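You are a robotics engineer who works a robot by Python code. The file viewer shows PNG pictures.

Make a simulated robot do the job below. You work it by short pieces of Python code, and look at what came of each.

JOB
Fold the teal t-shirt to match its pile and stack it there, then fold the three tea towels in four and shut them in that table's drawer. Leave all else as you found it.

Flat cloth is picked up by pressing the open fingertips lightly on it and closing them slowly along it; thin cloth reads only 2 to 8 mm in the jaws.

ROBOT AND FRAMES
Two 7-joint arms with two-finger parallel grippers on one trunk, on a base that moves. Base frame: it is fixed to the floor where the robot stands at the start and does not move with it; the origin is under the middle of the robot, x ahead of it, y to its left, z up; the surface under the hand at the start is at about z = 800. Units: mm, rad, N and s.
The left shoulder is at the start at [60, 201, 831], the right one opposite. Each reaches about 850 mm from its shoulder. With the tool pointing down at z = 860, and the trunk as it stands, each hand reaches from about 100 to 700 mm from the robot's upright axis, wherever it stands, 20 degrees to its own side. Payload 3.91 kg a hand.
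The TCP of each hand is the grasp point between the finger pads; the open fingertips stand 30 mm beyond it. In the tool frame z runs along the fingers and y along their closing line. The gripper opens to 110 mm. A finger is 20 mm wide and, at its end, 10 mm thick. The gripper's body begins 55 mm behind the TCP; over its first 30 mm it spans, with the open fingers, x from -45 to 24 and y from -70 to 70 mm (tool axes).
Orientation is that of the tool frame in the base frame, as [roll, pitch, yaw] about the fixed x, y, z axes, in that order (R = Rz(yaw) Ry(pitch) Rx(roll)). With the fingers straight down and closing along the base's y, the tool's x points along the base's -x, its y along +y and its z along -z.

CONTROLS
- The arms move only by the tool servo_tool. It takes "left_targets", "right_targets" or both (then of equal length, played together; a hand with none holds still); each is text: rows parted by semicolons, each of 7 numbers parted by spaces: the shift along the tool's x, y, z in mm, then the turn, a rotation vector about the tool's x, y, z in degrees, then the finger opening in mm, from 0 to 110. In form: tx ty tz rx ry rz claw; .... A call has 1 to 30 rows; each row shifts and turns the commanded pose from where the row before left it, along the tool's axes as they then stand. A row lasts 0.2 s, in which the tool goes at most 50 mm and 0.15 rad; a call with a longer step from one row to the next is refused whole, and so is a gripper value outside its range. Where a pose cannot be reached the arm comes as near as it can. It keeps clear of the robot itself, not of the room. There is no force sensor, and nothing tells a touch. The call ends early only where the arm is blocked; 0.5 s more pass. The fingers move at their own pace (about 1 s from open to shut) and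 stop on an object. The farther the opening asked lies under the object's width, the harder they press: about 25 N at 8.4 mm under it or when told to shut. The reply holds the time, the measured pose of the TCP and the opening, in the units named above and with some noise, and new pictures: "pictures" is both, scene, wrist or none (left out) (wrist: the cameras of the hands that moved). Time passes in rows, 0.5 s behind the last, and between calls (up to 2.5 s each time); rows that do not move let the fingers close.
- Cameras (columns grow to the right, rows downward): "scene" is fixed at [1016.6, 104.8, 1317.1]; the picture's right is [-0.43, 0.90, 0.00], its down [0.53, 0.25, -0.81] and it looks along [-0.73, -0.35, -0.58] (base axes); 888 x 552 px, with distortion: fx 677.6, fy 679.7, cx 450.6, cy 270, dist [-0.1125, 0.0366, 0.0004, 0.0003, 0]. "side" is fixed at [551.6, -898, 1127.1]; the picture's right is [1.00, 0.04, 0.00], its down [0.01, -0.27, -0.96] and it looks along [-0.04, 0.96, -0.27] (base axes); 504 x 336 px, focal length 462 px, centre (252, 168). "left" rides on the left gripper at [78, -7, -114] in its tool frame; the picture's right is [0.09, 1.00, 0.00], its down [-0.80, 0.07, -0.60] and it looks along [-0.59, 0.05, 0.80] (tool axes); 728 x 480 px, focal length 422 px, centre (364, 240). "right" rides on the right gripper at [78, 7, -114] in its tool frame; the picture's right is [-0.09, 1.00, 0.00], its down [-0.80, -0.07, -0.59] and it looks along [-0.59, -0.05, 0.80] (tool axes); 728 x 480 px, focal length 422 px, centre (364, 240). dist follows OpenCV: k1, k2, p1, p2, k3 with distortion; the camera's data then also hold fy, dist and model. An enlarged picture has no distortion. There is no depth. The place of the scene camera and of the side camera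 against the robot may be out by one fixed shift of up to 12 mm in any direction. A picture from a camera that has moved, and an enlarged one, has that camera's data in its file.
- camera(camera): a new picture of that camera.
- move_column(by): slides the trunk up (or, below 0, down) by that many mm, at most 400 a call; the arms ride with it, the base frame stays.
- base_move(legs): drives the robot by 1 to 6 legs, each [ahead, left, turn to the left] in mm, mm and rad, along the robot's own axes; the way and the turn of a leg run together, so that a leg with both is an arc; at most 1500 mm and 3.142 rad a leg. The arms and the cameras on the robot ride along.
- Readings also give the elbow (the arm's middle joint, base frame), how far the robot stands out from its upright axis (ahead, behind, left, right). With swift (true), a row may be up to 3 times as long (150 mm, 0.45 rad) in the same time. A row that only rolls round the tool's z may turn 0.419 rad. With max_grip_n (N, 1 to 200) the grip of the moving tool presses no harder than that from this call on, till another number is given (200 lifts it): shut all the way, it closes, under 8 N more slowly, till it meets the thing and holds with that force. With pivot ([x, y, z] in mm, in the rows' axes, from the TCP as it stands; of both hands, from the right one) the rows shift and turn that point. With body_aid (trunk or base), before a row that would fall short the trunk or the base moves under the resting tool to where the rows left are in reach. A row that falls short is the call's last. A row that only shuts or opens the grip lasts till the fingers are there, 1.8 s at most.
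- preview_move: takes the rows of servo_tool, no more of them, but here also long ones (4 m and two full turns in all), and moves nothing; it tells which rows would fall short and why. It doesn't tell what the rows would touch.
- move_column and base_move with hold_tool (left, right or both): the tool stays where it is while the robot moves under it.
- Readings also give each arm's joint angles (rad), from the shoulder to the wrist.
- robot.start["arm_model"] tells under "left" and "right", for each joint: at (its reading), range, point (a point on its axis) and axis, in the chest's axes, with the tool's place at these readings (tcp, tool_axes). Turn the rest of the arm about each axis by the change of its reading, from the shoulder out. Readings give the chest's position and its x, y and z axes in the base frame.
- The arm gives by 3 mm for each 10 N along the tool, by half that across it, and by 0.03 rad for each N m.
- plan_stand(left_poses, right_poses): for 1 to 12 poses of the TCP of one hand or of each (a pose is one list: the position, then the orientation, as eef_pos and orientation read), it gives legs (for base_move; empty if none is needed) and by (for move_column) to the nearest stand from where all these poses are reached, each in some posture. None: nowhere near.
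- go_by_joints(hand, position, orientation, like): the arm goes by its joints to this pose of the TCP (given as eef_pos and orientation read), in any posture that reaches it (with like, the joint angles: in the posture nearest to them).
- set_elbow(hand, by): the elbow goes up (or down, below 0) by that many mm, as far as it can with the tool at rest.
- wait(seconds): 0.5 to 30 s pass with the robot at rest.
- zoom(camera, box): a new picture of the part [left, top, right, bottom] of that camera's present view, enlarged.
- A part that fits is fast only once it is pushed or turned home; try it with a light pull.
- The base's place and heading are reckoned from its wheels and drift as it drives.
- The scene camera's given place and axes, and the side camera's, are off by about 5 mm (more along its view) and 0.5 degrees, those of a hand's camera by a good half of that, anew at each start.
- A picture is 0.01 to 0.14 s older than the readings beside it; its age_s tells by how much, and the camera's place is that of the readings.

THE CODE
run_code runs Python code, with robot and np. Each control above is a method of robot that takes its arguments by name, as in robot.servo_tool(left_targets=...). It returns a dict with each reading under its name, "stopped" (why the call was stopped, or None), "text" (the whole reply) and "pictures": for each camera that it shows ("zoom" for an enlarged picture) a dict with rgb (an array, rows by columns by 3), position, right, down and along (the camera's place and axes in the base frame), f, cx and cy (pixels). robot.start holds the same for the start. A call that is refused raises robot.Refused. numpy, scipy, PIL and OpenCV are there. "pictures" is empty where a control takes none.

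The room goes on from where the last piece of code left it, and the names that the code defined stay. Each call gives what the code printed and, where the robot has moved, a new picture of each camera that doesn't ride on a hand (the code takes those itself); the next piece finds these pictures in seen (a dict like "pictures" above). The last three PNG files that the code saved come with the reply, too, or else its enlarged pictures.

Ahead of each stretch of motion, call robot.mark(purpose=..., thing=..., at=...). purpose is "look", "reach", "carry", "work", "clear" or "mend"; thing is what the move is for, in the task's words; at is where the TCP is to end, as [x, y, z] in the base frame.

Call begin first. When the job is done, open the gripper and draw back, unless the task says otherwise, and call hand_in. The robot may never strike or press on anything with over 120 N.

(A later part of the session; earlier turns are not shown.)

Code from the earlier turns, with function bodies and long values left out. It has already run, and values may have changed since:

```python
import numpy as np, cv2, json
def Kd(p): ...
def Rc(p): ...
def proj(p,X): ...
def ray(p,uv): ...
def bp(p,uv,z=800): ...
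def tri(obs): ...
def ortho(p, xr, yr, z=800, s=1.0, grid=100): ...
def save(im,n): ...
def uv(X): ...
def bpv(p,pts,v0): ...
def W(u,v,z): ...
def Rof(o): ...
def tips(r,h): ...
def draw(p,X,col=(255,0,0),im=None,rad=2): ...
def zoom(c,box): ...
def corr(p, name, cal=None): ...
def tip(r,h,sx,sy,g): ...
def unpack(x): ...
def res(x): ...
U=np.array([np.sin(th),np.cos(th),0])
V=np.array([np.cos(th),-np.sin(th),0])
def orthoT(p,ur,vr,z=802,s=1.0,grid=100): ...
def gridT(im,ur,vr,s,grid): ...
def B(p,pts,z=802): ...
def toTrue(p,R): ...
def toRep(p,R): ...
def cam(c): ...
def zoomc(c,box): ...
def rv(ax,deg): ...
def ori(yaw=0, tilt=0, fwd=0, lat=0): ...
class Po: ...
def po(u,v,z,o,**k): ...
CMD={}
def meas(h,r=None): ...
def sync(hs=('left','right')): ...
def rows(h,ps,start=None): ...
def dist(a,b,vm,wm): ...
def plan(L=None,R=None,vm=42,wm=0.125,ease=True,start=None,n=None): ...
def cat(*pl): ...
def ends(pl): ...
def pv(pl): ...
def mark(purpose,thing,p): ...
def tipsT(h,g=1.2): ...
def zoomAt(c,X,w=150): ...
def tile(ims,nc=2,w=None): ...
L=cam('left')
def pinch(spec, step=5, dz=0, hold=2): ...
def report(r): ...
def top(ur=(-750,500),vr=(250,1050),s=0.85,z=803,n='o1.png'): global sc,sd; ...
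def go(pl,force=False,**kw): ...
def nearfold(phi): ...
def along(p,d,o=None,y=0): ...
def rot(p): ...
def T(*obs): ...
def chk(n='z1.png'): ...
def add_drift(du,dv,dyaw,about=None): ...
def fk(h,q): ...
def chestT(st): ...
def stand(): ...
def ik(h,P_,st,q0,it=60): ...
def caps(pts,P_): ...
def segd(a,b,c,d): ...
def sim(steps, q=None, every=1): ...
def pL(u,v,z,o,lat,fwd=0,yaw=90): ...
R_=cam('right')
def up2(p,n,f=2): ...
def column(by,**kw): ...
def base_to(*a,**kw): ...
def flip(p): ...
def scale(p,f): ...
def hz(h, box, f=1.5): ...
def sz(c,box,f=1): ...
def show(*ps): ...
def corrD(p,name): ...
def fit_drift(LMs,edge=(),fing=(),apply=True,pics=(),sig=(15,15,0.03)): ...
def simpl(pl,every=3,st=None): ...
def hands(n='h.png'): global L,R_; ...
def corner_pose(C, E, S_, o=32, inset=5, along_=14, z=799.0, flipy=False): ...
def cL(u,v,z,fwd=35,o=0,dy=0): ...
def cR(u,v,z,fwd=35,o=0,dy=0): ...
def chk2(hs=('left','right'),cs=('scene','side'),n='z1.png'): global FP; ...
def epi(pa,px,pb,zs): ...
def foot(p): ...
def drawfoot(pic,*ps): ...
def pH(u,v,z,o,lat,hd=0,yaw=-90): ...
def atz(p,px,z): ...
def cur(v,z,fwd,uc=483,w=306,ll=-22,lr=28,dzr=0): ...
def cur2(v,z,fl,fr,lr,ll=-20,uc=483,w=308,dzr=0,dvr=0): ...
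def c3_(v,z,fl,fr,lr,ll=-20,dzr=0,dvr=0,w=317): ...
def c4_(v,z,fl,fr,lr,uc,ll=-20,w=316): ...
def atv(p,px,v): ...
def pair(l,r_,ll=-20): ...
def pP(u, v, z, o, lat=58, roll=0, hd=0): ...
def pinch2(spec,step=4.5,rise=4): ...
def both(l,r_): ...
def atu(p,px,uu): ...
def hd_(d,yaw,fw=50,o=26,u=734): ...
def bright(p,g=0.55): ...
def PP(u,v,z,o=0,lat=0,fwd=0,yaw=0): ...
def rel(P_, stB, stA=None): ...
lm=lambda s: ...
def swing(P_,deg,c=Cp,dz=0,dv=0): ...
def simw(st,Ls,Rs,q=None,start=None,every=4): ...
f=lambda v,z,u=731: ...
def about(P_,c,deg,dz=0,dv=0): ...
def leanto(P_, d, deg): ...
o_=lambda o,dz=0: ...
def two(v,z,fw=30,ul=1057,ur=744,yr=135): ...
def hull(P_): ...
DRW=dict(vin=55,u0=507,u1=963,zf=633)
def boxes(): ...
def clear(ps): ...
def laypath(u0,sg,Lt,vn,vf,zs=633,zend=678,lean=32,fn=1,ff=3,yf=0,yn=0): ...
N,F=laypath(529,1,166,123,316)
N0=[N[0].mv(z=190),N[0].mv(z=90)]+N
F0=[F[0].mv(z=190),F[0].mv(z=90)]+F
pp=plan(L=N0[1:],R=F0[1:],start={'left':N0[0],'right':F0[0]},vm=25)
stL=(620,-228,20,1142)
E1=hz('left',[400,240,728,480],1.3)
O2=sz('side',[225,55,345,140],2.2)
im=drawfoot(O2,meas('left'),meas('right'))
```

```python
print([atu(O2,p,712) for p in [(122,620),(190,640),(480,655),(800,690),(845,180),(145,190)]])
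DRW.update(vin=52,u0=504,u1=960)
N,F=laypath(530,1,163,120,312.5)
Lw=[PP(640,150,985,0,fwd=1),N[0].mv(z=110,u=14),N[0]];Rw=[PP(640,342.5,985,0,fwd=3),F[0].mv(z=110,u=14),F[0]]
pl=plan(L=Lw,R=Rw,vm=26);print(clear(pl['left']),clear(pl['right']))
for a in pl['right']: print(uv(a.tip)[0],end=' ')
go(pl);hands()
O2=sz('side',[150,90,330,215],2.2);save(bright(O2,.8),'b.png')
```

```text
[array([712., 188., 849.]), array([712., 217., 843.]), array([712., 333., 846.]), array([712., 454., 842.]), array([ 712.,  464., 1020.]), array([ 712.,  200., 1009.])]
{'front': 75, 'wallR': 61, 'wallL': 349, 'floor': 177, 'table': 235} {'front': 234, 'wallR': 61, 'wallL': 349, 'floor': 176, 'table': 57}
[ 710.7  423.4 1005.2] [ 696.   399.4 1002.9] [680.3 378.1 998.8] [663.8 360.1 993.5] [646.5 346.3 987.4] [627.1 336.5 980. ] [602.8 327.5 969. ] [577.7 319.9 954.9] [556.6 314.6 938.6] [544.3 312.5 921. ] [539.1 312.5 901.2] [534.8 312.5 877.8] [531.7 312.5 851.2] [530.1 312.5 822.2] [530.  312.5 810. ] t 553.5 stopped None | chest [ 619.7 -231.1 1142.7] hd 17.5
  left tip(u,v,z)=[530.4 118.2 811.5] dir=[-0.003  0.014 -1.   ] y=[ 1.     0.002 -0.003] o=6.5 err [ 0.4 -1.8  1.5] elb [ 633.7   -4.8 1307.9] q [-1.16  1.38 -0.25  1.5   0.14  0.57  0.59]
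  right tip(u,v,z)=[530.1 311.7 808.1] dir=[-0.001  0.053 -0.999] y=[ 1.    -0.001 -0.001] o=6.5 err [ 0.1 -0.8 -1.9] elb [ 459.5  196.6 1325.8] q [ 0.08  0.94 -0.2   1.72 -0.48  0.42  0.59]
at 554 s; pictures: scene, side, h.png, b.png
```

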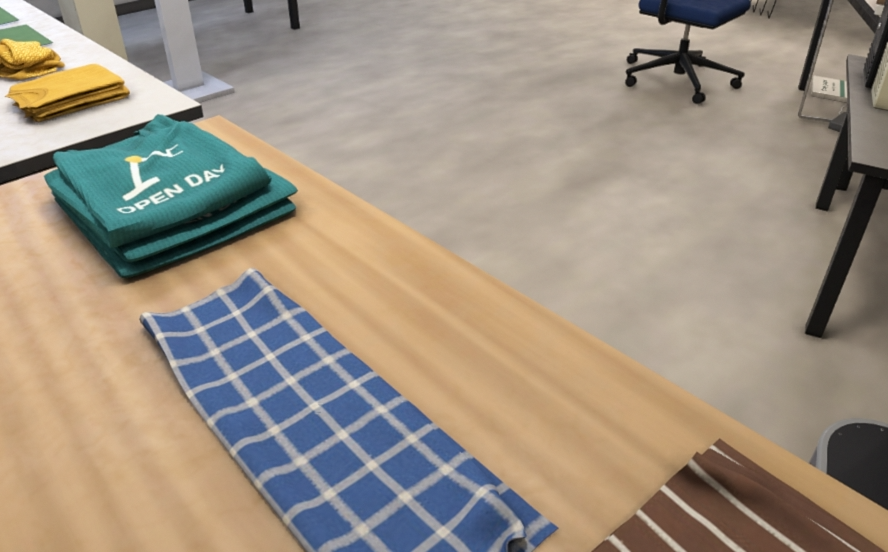

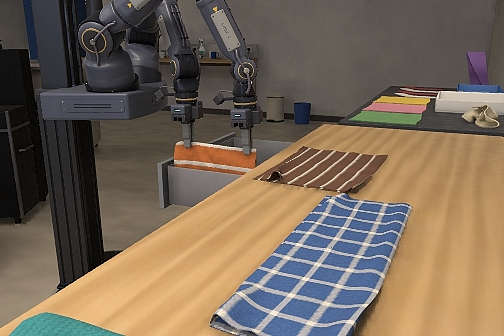

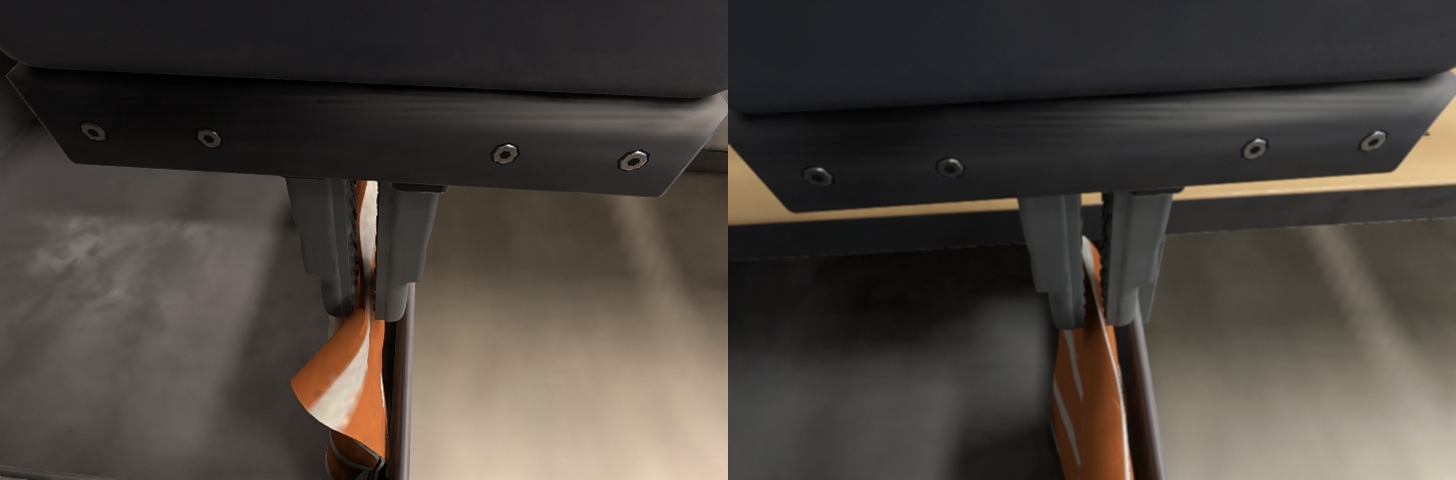

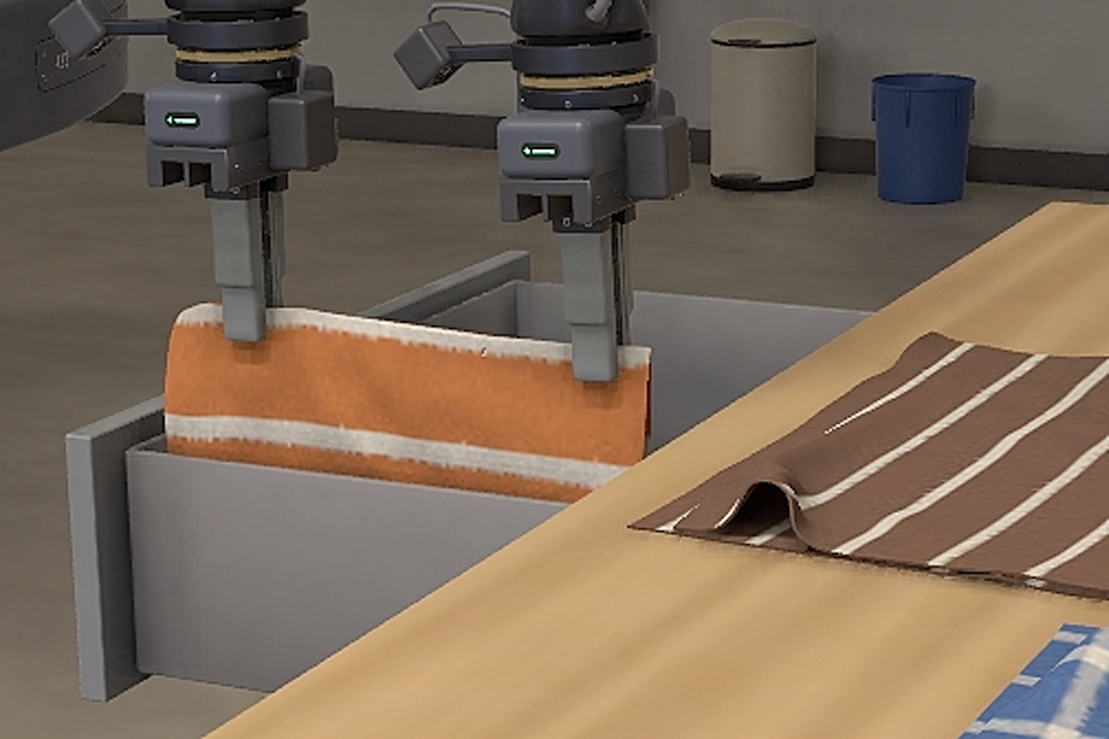

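```python
print('edge',B(R_,[(2,224),(280,210),(450,201),(725,186)],799.5))
pl=plan(L=N[1:],R=F[1:],vm=16,wm=0.08);print(clear(pl['left']),clear(pl['right']),len(pl['left']))
mark('carry','orange tea towel',N[-1])
go(pl);hands()
O2=sz('side',[150,90,330,215],2.2);save(bright(O2,.8),'b.png')
```

```text
edge [[698.8 378.3 799.5]
 [567.4 375.9 799.5]
 [483.6 374.6 799.5]
 [341.4 372.7 799.5]]
{'front': 14, 'wallR': 53, 'wallL': 144, 'floor': 40, 'table': 210} {'front': 145, 'wallR': 53, 'wallL': 144, 'floor': 39, 'table': 22} 16
t 558.3 stopped None | chest [ 621.5 -232.5 1143.8] hd 17.5
  left tip(u,v,z)=[681.3 119.6 680. ] dir=[-0.533  0.018 -0.846] y=[ 0.846  0.009 -0.533] o=6.2 err [-1.2 -0.4  2. ] elb [ 966.5  102.  1144.8] q [ 0.05  1.55  0.21  1.62 -0.19  0.15 -0.16]
  right tip(u,v,z)=[684.  313.5 677.7] dir=[-0.522  0.049 -0.851] y=[ 0.853  0.028 -0.522] o=6.4 err [ 1.5  1.  -0.3] elb [ 677.7  175.4 1115.1] q [-0.33  1.78 -0.38  0.78 -0.44  1.1   1.02]
at 558 s; pictures: scene, side, h.png, b.png
```

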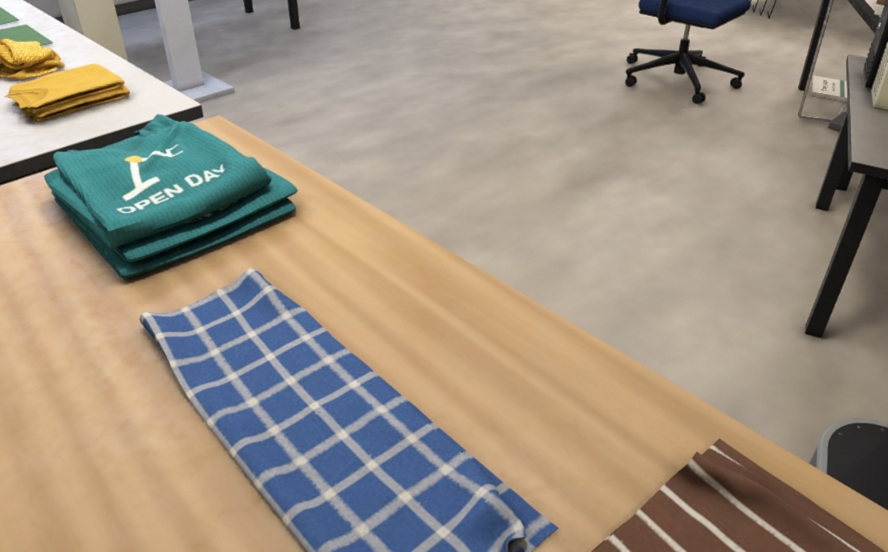

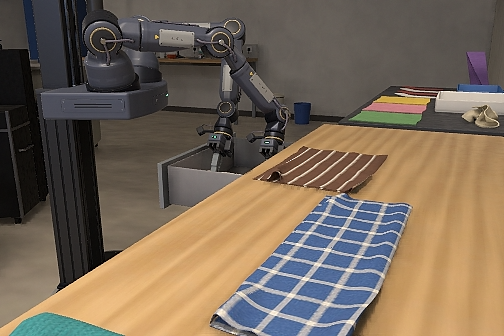

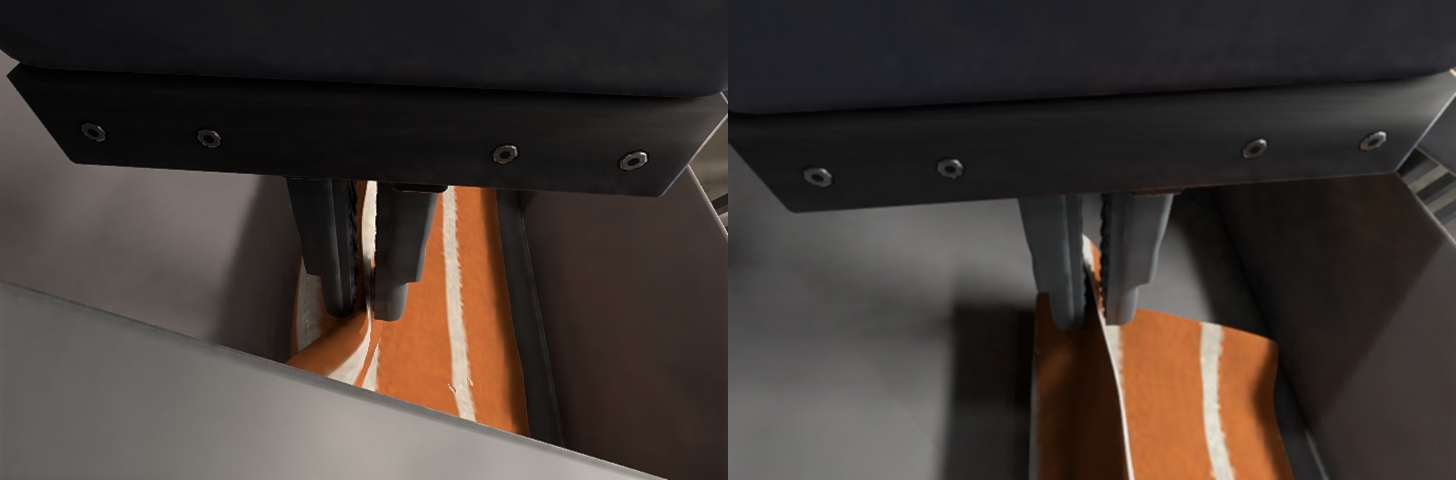

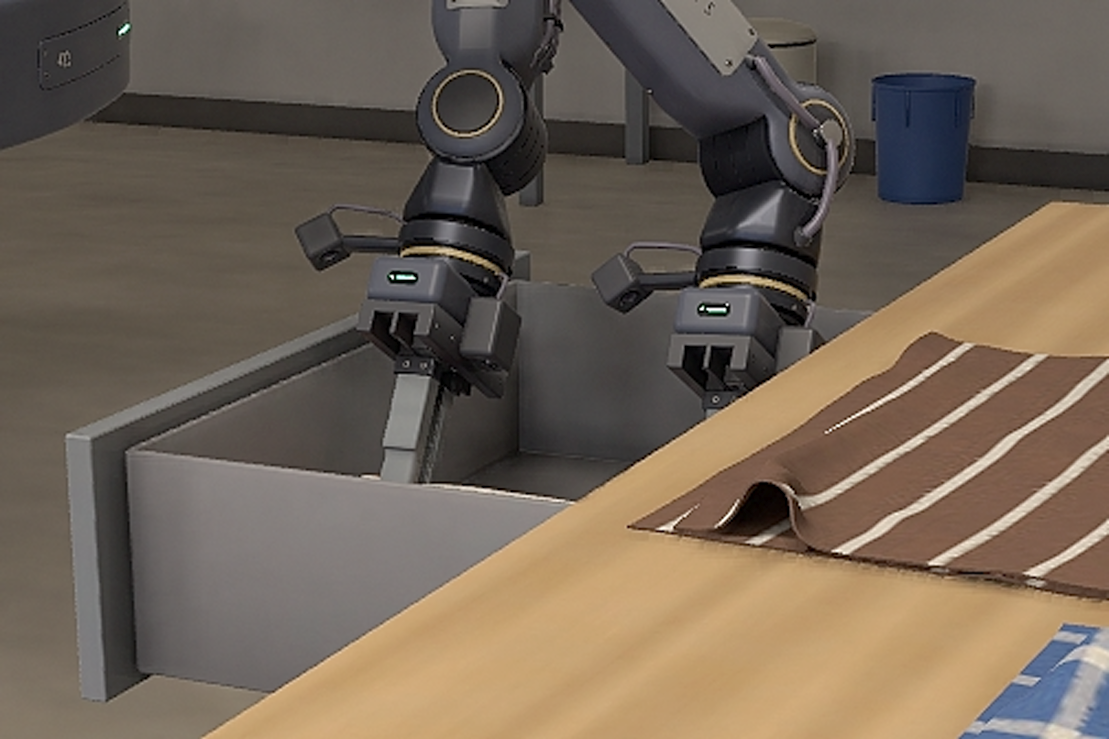

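```python
print('ends',B(R_,[(1277-728,343),(1290-728,470)],640),B(L,[(497,195),(527,430)],640))
print('stripe1',B(R_,[(1212-728,325),(1220-728,470)],640),B(L,[(449,195),(465,415)],640))
print('stripe2',[B(R_,[(1115-728,340)],z)[0] for z in (640,650,660)])
print('under bulge',[B(R_,[(1035-728,330)],z)[0] for z in (636,645,655,670)])
Bq=hz('right',[260,200,620,480],1.6);save(bright(Bq,.6),'a.png')
```

```text
ends [[514.2 342.6 640. ]
 [550.  267.2 640. ]] [[540.  284.9 640. ]
 [546.5 103.1 640. ]]
stripe1 [[573.1 345.2 640. ]
 [600.3 267.1 640. ]] [[593.4 254.5 640. ]
 [592.4 101.8 640. ]]
stripe2 [array([647.7, 323.4, 640. ]), array([655.5, 317.4, 650. ]), array([663.4, 311.4, 660. ])]
under bulge [array([688.4, 323.8, 636. ]), array([692.8, 318.4, 645. ]), array([697.8, 312.5, 655. ]), array([705.2, 303.6, 670. ])]
at 558 s; pictures: a.png
```

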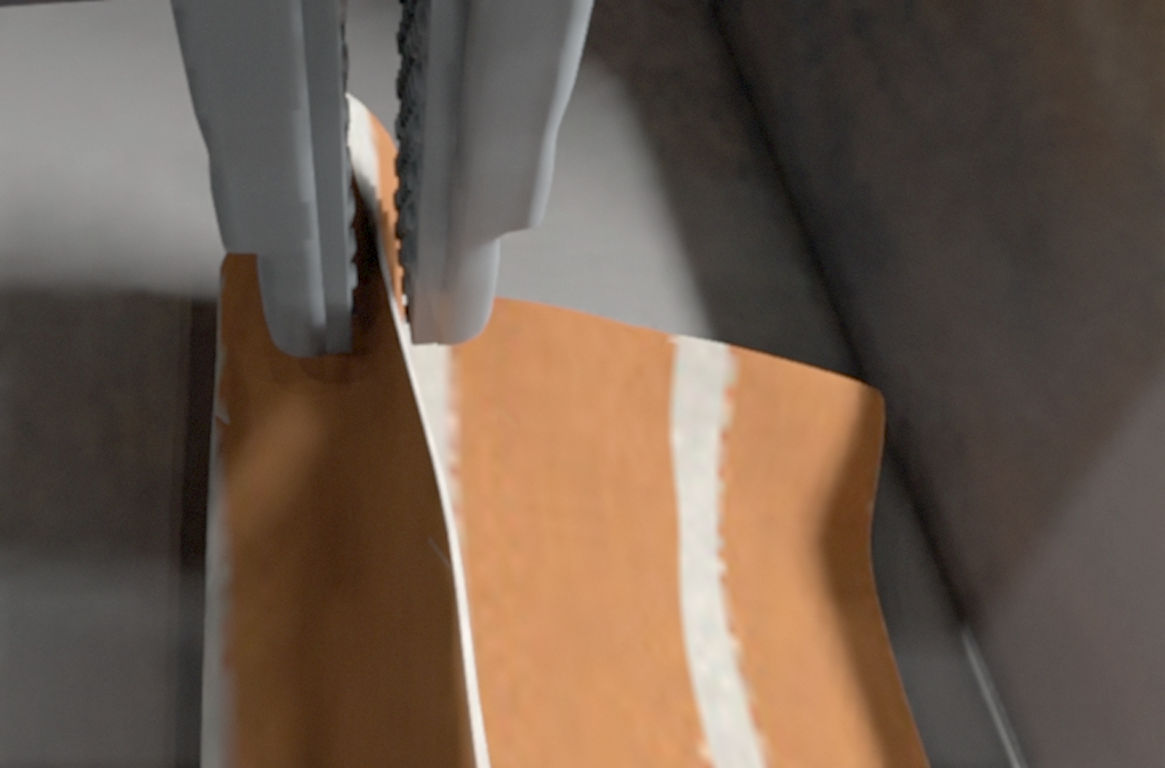

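```python
l,r_=CMD['left'],CMD['right']
def rls(a,sg):
    p=[a.mv(u=sg*5,z=-1),a.mv(u=sg*11,z=-2),a.mv(u=sg*16,z=-3),a.mv(u=sg*18,z=-3,o=14),a.mv(u=sg*20,z=-2.5,o=24),a.mv(u=sg*21,z=-2,o=24),a.mv(u=sg*22,z=-1.5,o=24),a.mv(u=sg*23,z=-1,o=24)]
    return p
p1={'left':rls(l,1),'right':rls(r_,1)}
l2,r2=p1['left'][-1],p1['right'][-1]
Lw=[Po(l2.tip-35*l2.R[:,2],l2.R,26),PP(735,125,830,50,lat=-12,fwd=1)];Rw=[Po(r2.tip-35*r2.R[:,2],r2.R,26),PP(720,312,830,50,lat=-12,fwd=3)]
p2=plan(L=Lw,R=Rw,start={'left':l2,'right':r2},vm=30)
pl=cat(p1,p2);print(clear(pl['left']),clear(pl['right']));simpl(pl,4)
mark('clear','orange tea towel',Lw[-1])
go(pl);hands()
A=hz('left',[200,170,728,480],1.6);save(bright(A,.7),'a.png')
```

```text
{'front': 13, 'wallR': 173, 'wallL': 113, 'floor': 31, 'table': 210} {'front': 144, 'wallR': 173, 'wallL': 112, 'floor': 30, 'table': 22}
0  l e0 q[ 0.1  1.6  0.2  1.6 -0.2  0.2 -0.2] elb[ 968   62 1141] | r e0 q[-0.3  1.8 -0.4  0.7 -0.4  1.1  1. ] elb[ 678  141 1107] | gap 27
4  l e0 q[ 0.1  1.5  0.2  1.6 -0.2  0.2 -0.2] elb[ 980   56 1139] | r e0 q[-0.3  1.8 -0.4  0.6 -0.4  1.2  1. ] elb[ 681  136 1095] | gap 27
8  l e0 q[ 0.1  1.5  0.2  1.6 -0.2  0.2 -0.2] elb[ 991   51 1153] | r e0 q[-0.4  1.8 -0.4  0.6 -0.4  1.2  1. ] elb[ 685  133 1101] | gap 27
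12  l e0 q[-0.3  1.2  0.   1.9 -0.1  0.2  0. ] elb[ 903   43 1301] | r e0 q[-0.4  1.4 -0.3  1.1 -0.4  0.9  1. ] elb[ 654  144 1245] | gap 24
14  l e0 q[-0.5  1.1 -0.1  1.9 -0.1  0.3  0.2] elb[ 859   22 1346] | r e0 q[-0.4  1.2 -0.3  1.3 -0.4  0.9  0.9] elb[ 625  144 1288] | gap 22
t 563.2 stopped None | chest [ 621.1 -232.5 1143.8] hd 17.5
  left tip(u,v,z)=[735.8 124.6 831.3] dir=[-0.208  0.015 -0.978] y=[ 0.978  0.003 -0.208] o=50.5 err [ 0.8 -0.4  1.3] elb [ 860.9   57.1 1345.2] q [-0.46  1.04 -0.1   1.9  -0.09  0.31  0.15]
  right tip(u,v,z)=[718.3 311.8 828.5] dir=[-0.204  0.054 -0.977] y=[ 0.979  0.011 -0.204] o=50.3 err [-1.7 -0.2 -1.5] elb [ 621.8  169.3 1289.8] q [-0.39  1.23 -0.26  1.29 -0.38  0.85  0.92]
at 563 s; pictures: scene, side, h.png, a.png
```

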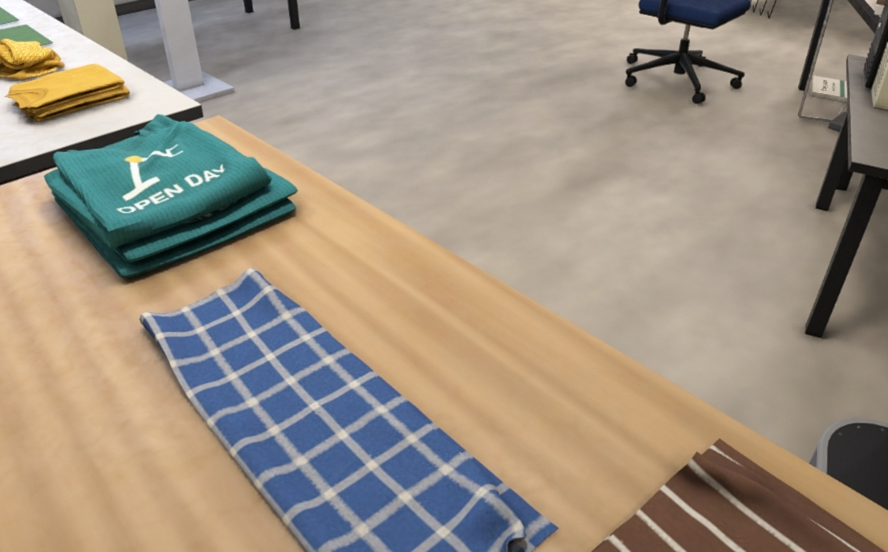

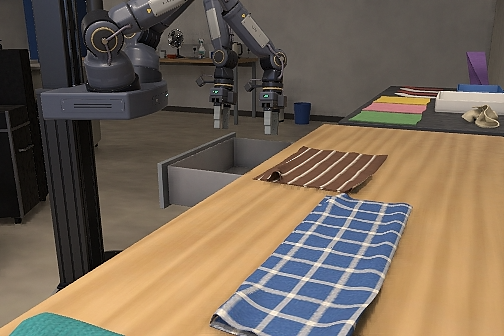

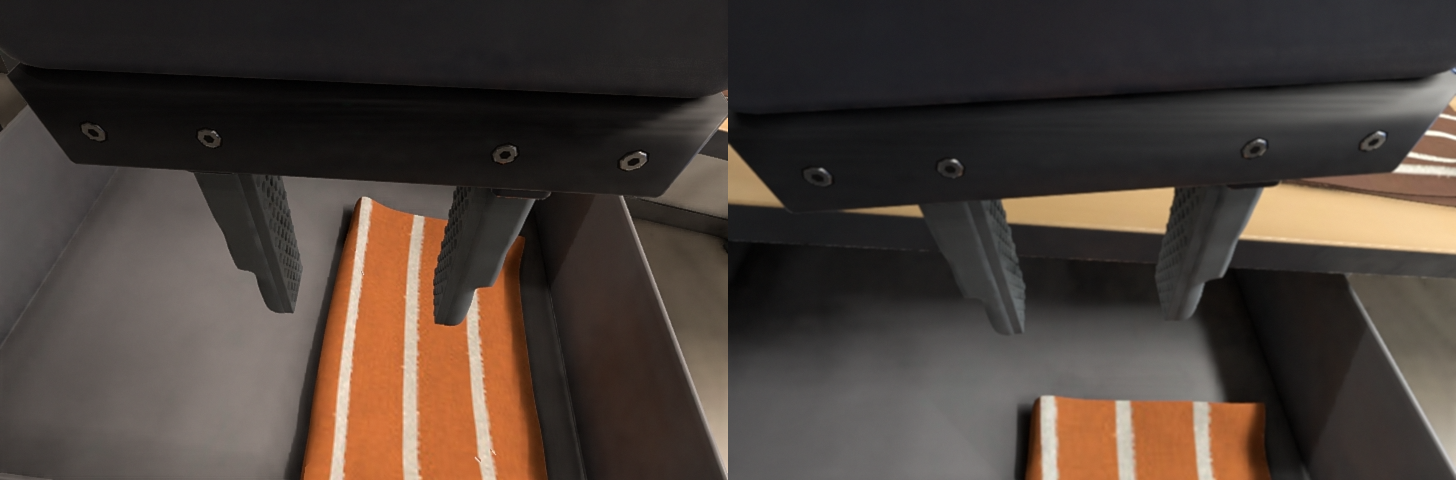

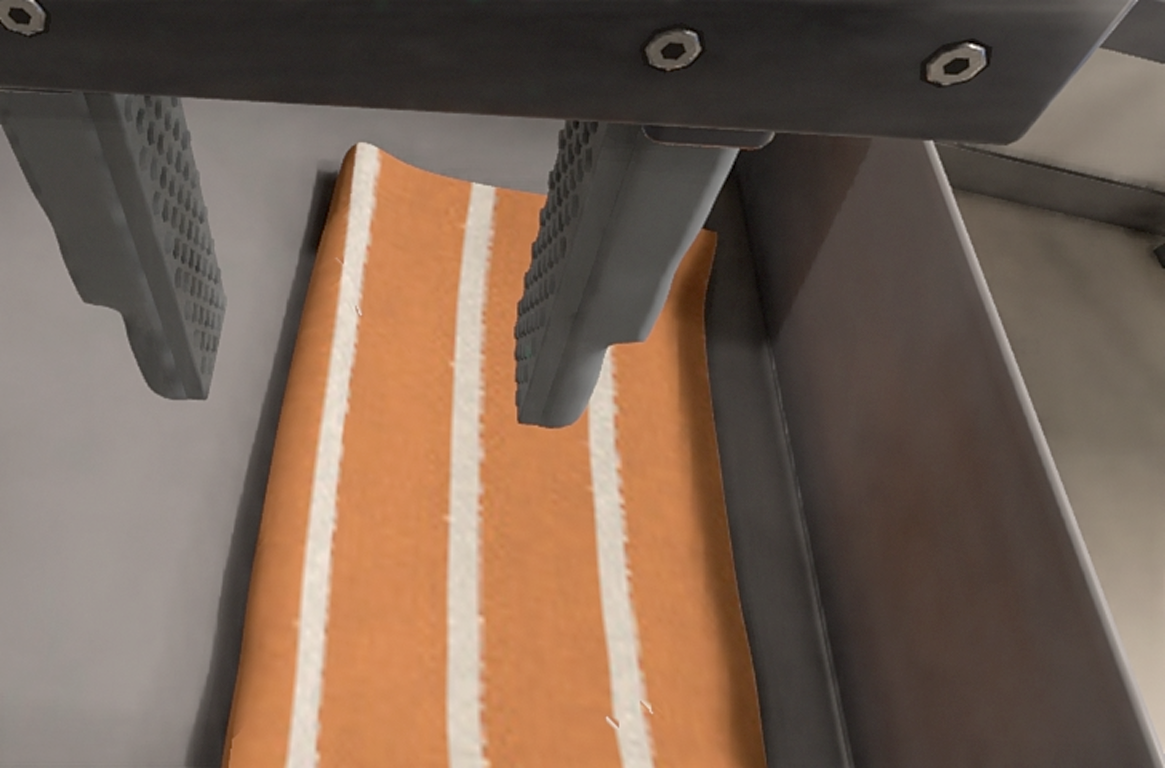

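```python
for n,px in dict(s3far=(356,143),foldfar=(340,170),foldmid=(262,480),foldnear=(224,760),s3mid=(313,480),s2mid=(450,480),s1mid=(594,480),endmid=(722,480),endfar=(717,232),endnear=(765,760)).items(): print(n,B(A,[px],642)[0],B(A,[px],660)[0])
print(T((A,(357,143)),(R_,(1041-728,396))),T((A,(473,183)),(R_,(1115-728,400))),T((A,(717,232)),(R_,(1265-728,403))))
Bq=hz('right',[280,370,560,480],1.6);save(bright(Bq,.6),'a.png')
```

```text
s3far [716.4 353.3 642. ] [718.8 336.4 660. ]
foldfar [722.6 334.2 642. ] [724.5 318.4 660. ]
foldmid [736.6 177.8 642. ] [737.7 170.5 660. ]
foldnear [735.   86.7 642. ] [736.2  84.4 660. ]
s3mid [717.7 180.9 642. ] [720.  173.5 660. ]
s2mid [664.9 189.9 642. ] [670.  181.9 660. ]
s1mid [605.3 200.  642. ] [613.7 191.5 660. ]
endmid [548.7 209.6 642. ] [560.1 200.6 660. ]
endfar [529.4 344.1 642. ] [541.9 327.8 660. ]
endnear [549.3 107.3 642. ] [560.7 103.9 660. ]
(array([717.7, 345.3, 650.6]), np.float64(1.2)) (array([657.8, 344.6, 640.1]), np.float64(2.2)) (array([537. , 334.4, 652.6]), np.float64(0.2))
at 563 s; pictures: a.png
```

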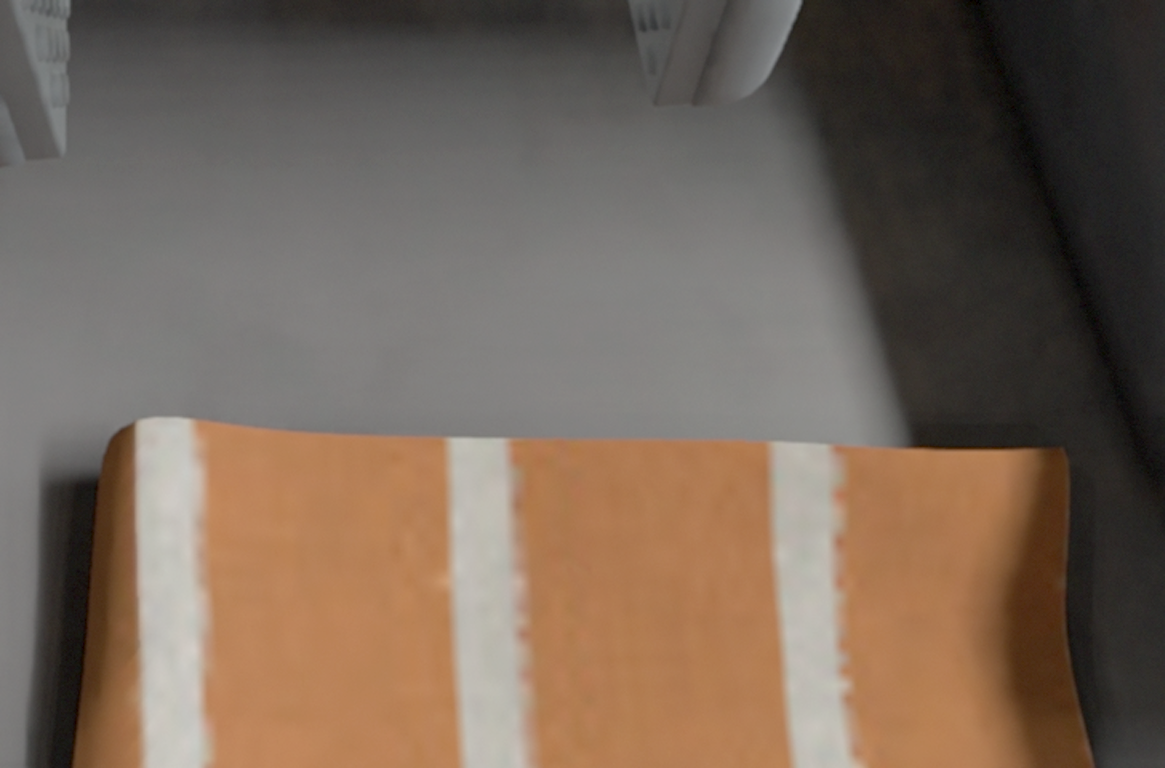

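```python
stB=(597,-8,-20,1143)
Rh=PP(505,410,1010,64,fwd=2);Lh=PP(580,610,1000,64,fwd=0)
Lr=rel(Lh,stB);Rr=rel(Rh,stB);print(Lr,Rr)
pl=plan(L=[PP(860,130,930,58,yaw=12,lat=-5),Lr],R=[PP(725,295,930,58,yaw=12,lat=-4),Rr],vm=42)
simpl(pl,2);pv(pl);print(clear(pl['left']),clear(pl['right']))
q_=simpl(pl,100)
sim([(stB,Lh,Rh),(stB,PP(493,660,800,64),PP(513,447,800,64)),(stB,PP(503,660,1000),PP(503,447,1000))],q=q_);
```

```text
tip(u,v,z)=[1006.4  251.  1000.8] dir=[ 0.  0. -1.] y=[ 0.765 -0.644  0.   ] o=64.0 tip(u,v,z)=[ 820.1  146.4 1010.8] dir=[ 0.022  0.027 -0.999] y=[ 0.765 -0.644  0.   ] o=64.0
0  l e0 q[-0.5  1.  -0.1  1.9 -0.1  0.3  0.2] elb[ 866   11 1359] | r e0 q[-0.4  1.2 -0.2  1.3 -0.4  0.9  0.9] elb[ 617  142 1300] | gap 26
2  l e0 q[-0.5  0.8 -0.2  1.9 -0.1  0.5  0.2] elb[ 885  -27 1395] | r e0 q[-0.4  1.1 -0.2  1.4 -0.4  0.9  0.8] elb[ 587  136 1335] | gap 39
4  l e0 q[-0.4  0.7 -0.3  1.9 -0.1  0.6  0.2] elb[ 898  -57 1415] | r e0 q[-0.3  1.  -0.1  1.4 -0.4  1.   0.6] elb[ 561  127 1361] | gap 80
6  l e0 q[-0.4  0.7 -0.4  1.8 -0.1  0.8  0.2] elb[ 908  -65 1418] | r e0 q[-0.4  0.9 -0.1  1.5 -0.4  1.   0.6] elb[ 551  106 1386] | gap 58
8  l e0 q[-0.4  0.8 -0.4  1.5 -0.1  1.   0.3] elb[ 913  -43 1401] | r e0 q[-0.5  0.8 -0.   1.6 -0.4  1.   0.5] elb[ 555   79 1406] | gap 59
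10  l e0 q[-0.3  0.9 -0.4  1.2 -0.   1.1  0.4] elb[ 918  -14 1373] | r e0 q[-0.6  0.8  0.1  1.6 -0.4  1.   0.6] elb[ 565   59 1415] | gap 55
preview(11): every row is in reach
{'front': 97, 'wallR': 235, 'wallL': 178, 'floor': 205, 'table': 221} {'front': 254, 'wallR': 207, 'wallL': 223, 'floor': 204, 'table': 69}
0  l e0 q[-0.5  1.  -0.1  1.9 -0.1  0.3  0.2] elb[ 866   11 1359] | r e0 q[-0.4  1.2 -0.2  1.3 -0.4  0.9  0.9] elb[ 617  142 1300] | gap 26
10  l e0 q[-0.3  0.9 -0.4  1.2 -0.   1.1  0.4] elb[ 918  -14 1373] | r e0 q[-0.6  0.8  0.1  1.6 -0.4  1.   0.6] elb[ 565   59 1415] | gap 55
0  l e0 q[-0.3  0.9 -0.4  1.2 -0.   1.1  0.4] elb[ 683  350 1373] | r e0 q[-0.6  0.8  0.1  1.6 -0.4  1.   0.6] elb[ 366  179 1414] | gap 55
1  l e0 q[-0.2  1.5 -0.4  0.6  0.   1.1  0.5] elb[ 613  414 1186] | r e0 q[-0.5  1.3 -0.   1.4 -0.5  0.7  0.6] elb[ 408  286 1281] | gap 22
2  l e0 q[-0.3  1.2 -0.4  0.7  0.   1.4  0.4] elb[ 635  385 1301] | r e0 q[-0.6  0.9  0.1  1.4 -0.4  1.1  0.5] elb[ 370  210 1389] | gap 1
at 563 s; pictures: scene, side
```

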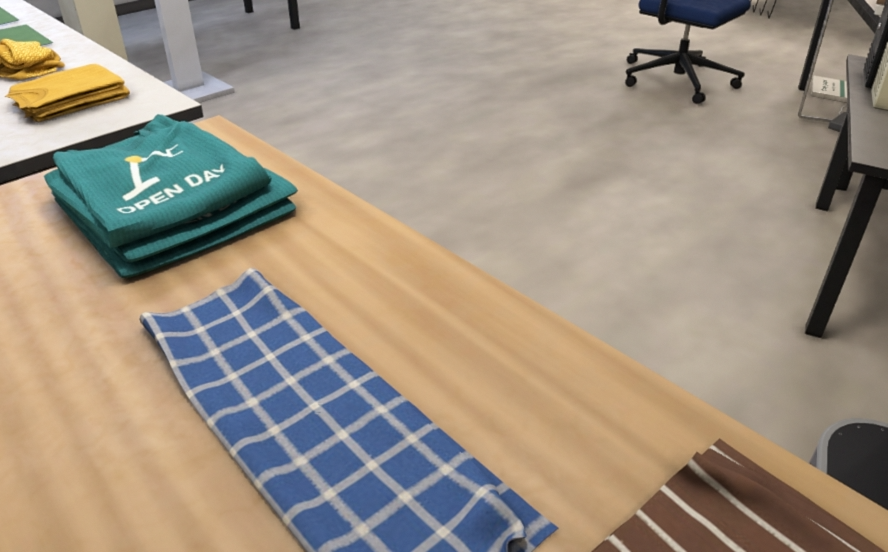

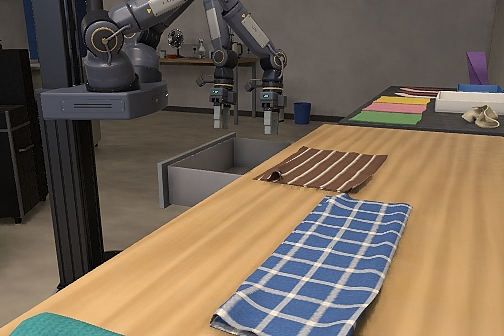

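```python
mark('reach','brown tea towel',Rh)
r=go(pl)
hands('h0.png');L_drw=L;R_drw=R_
if r and not r['stopped']: base_to(*stB[:3])
hands()
O1=hz('right',[60,170,680,480],2.2);save(bright(O1,.75),'a.png')
```

```text
t 566.9 stopped None | chest [ 621.6 -232.9 1144. ] hd 17.5
  left tip(u,v,z)=[1004.7  250.4  999.4] dir=[-0.003 -0.001 -1.   ] y=[ 0.767 -0.642 -0.002] o=63.4 err [-1.7 -0.6 -1.4] elb [ 918.3   25.2 1376.1] q [-0.31  0.87 -0.44  1.22 -0.02  1.11  0.37]
  right tip(u,v,z)=[ 822.   146.4 1010.1] dir=[ 0.024  0.028 -0.999] y=[ 0.766 -0.643  0.001] o=63.8 err [ 1.9  0.  -0.7] elb [ 570.3   82.4 1416.1] q [-0.61  0.78  0.07  1.62 -0.41  0.96  0.58]
leg [229.489 -25.412  -0.7  ]
t 569.5 stopped None | chest [ 595.7    0.6 1143.1] hd -22.7
  left tip(u,v,z)=[579.4 616.  998.9] dir=[-0.001 -0.004 -1.   ] y=[ 1.     0.002 -0.001] o=63.4 err [0. 0. 0.] elb [ 669.7  383.2 1377.1] q [-0.31  0.87 -0.44  1.22 -0.02  1.11  0.37]
  right tip(u,v,z)=[ 505.3  416.4 1009.7] dir=[ 0.001  0.037 -0.999] y=[1.    0.002 0.001] o=63.8 err [0. 0. 0.] elb [ 357.9  199.5 1414.8] q [-0.61  0.79  0.07  1.62 -0.41  0.96  0.58]
at 569 s; pictures: scene, side, h0.png, h.png, a.png
```

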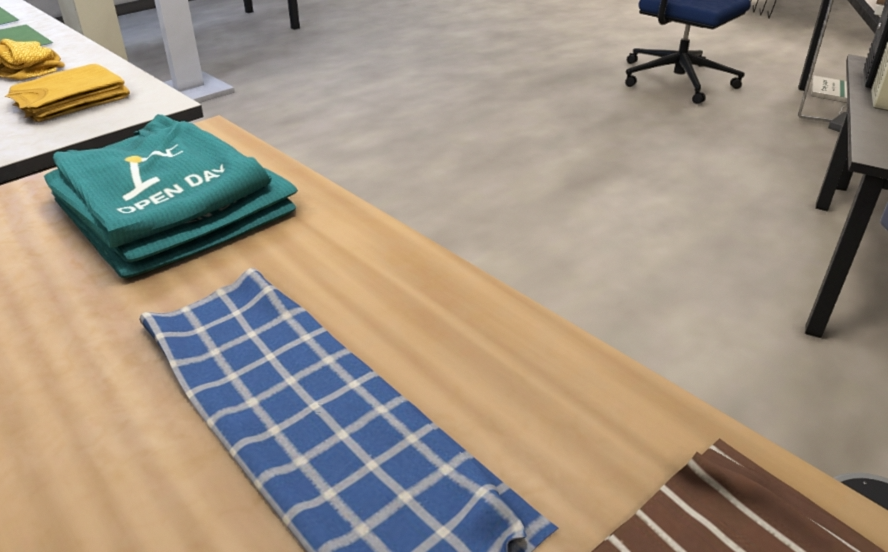

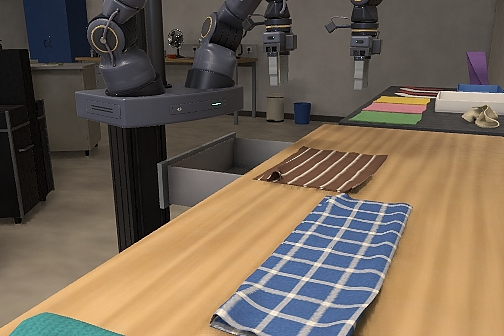

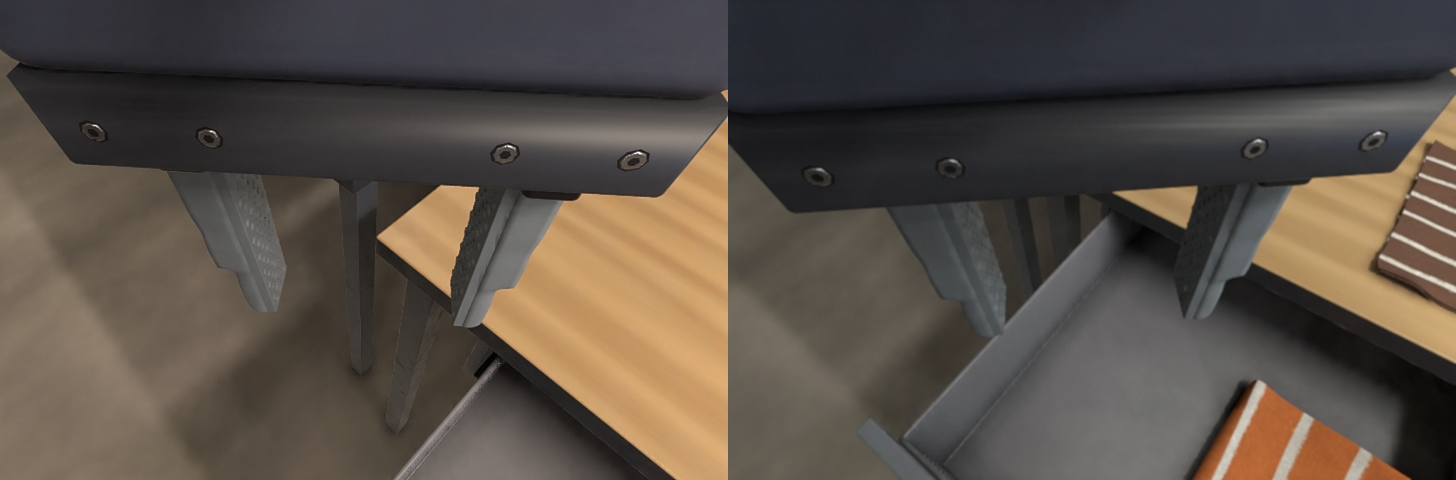

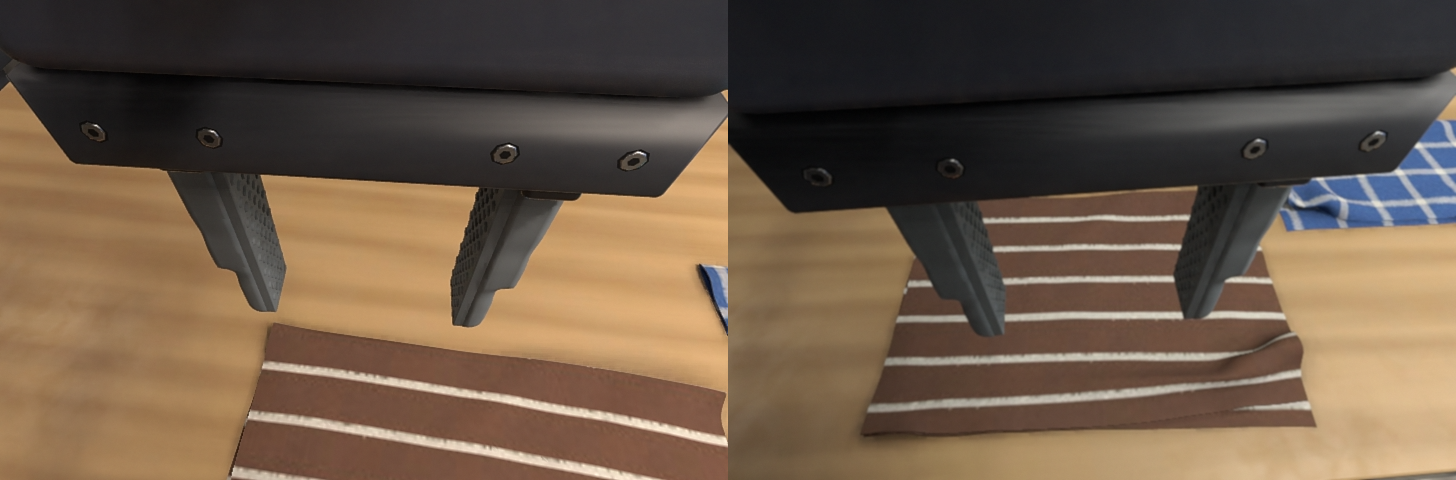

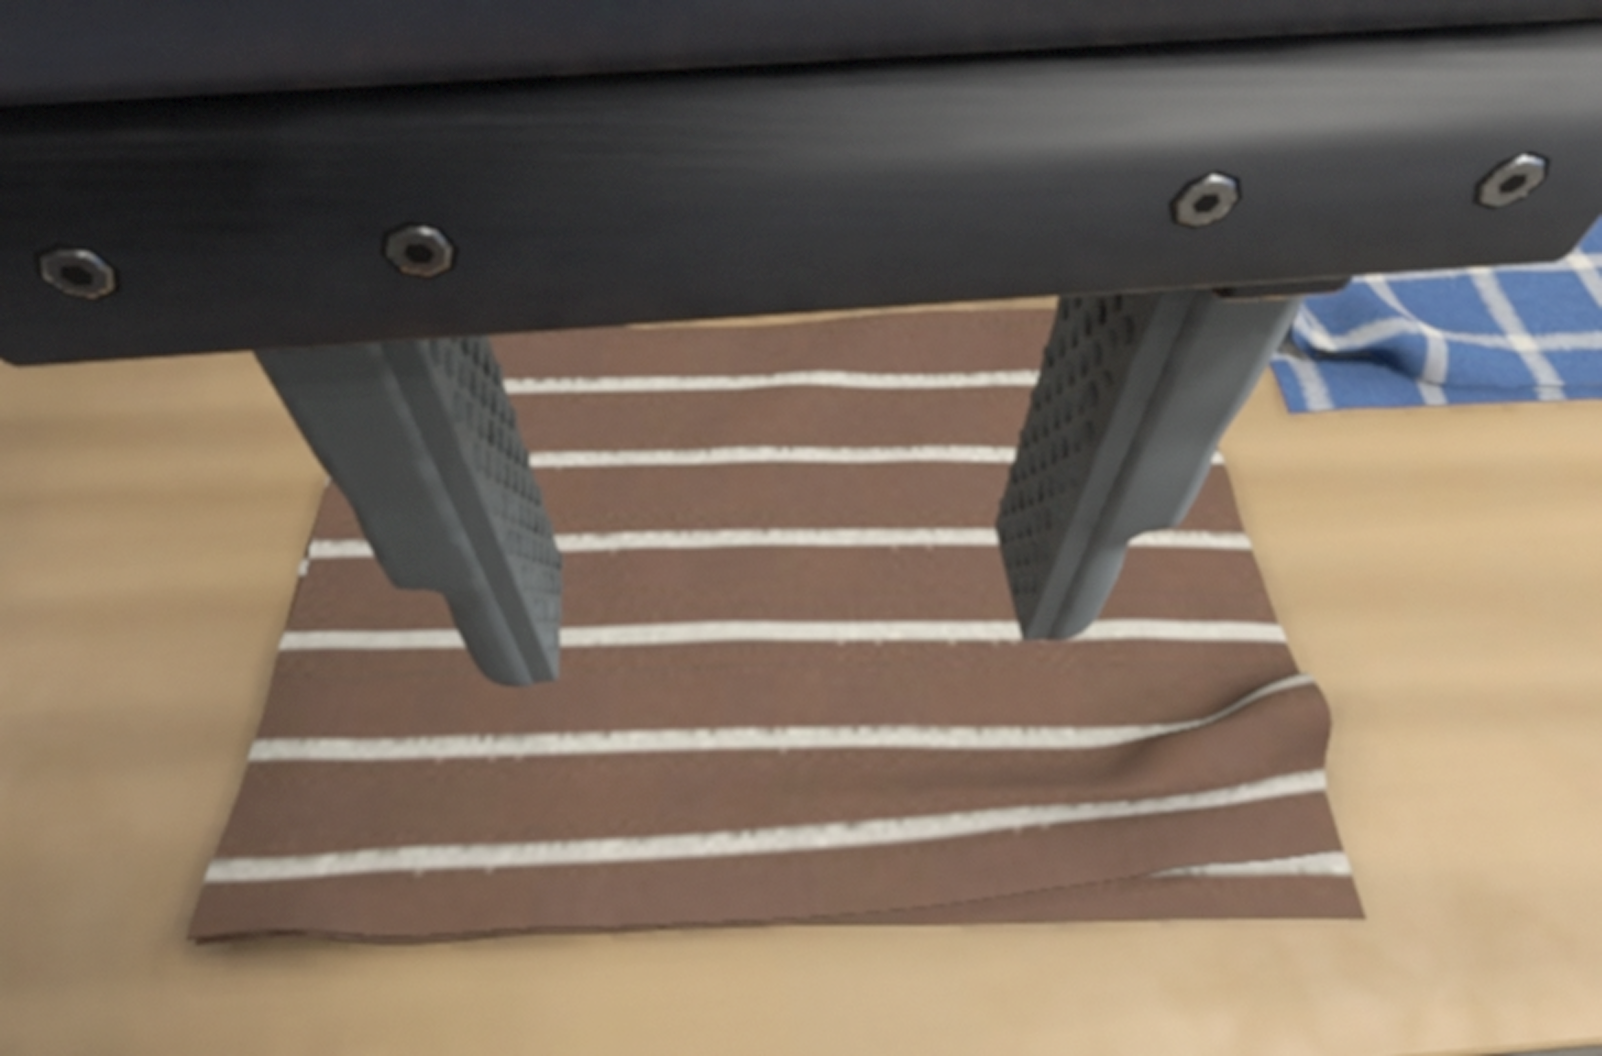

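```python
c=B(O1,[(190,938),(1364,916),(283,635),(1287,640),(775,923)],803);print(c)
print('far L cam',B(L,[(273,324),(726,393),(500,355)],808),'R cam',B(O1,[(775,318)],808),'edge',B(O1,[(1480,1052)],799.5))
Rp=PP(513,447,838,64,fwd=1);Lp=PP(496,654,838,64,fwd=0)
pl=plan(R=[PP(510,435,915,64,fwd=2),Rp],L=[PP(522,645,920,64,fwd=0),Lp]);simpl(pl,2)
mark('reach','brown tea towel',Rp.mv(z=-38))
go(pl);hands()
A=hz('left',[164,200,564,480],1.3);Bq=hz('right',[164,200,564,480],1.3)
save(tile([bright({'rgb':drawfoot(A,Lp.mv(z=-34))},.75),bright({'rgb':drawfoot(Bq,Rp.mv(z=-34))},.75)]),'a.png')
```

```text
[[683.2 442.1 803. ]
 [331.  417.  803. ]
 [675.7 543.4 803. ]
 [319.1 509.2 803. ]
 [508.4 430.8 803. ]]
far L cam [[663.1 685.7 808. ]
 [299.9 657.3 808. ]
 [471.7 673.8 808. ]] R cam [[487.5 681.4 808. ]] edge [[311.9 379.5 799.5]]
0  l e0 q[-0.3  0.9 -0.4  1.2 -0.   1.1  0.4] elb[ 670  366 1360] | r e0 q[-0.6  0.8  0.1  1.6 -0.4  0.9  0.6] elb[ 368  199 1406] | gap 54
2  l e0 q[-0.3  1.1 -0.4  1.   0.   1.1  0.4] elb[ 637  393 1305] | r e0 q[-0.6  1.   0.   1.6 -0.5  0.8  0.6] elb[ 384  238 1369] | gap 40
4  l e0 q[-0.2  1.3 -0.4  0.8  0.   1.   0.5] elb[ 616  411 1245] | r e0 q[-0.6  1.2 -0.   1.5 -0.5  0.7  0.6] elb[ 398  273 1323] | gap 31
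5  l e0 q[-0.2  1.4 -0.4  0.8  0.   1.   0.5] elb[ 613  413 1233] | r e0 q[-0.5  1.2 -0.   1.5 -0.5  0.7  0.6] elb[ 401  279 1313] | gap 28
t 571.1 stopped None | chest [ 595.7    0.7 1143.2] hd -22.7
  left tip(u,v,z)=[496.3 653.6 838.2] dir=[-0.001 -0.004 -1.   ] y=[ 1.     0.    -0.001] o=63.4 err [ 0.3 -0.4  0.2] elb [ 603.3  436.9 1237.6] q [-0.22  1.36 -0.38  0.82  0.03  1.03  0.46]
  right tip(u,v,z)=[512.6 446.9 836.7] dir=[-0.     0.017 -1.   ] y=[ 1.     0.004 -0.   ] o=63.8 err [-0.4 -0.1 -1.3] elb [ 395.6  293.3 1316.6] q [-0.55  1.2  -0.01  1.49 -0.47  0.67  0.6 ]
at 571 s; pictures: scene, side, h.png, a.png
```

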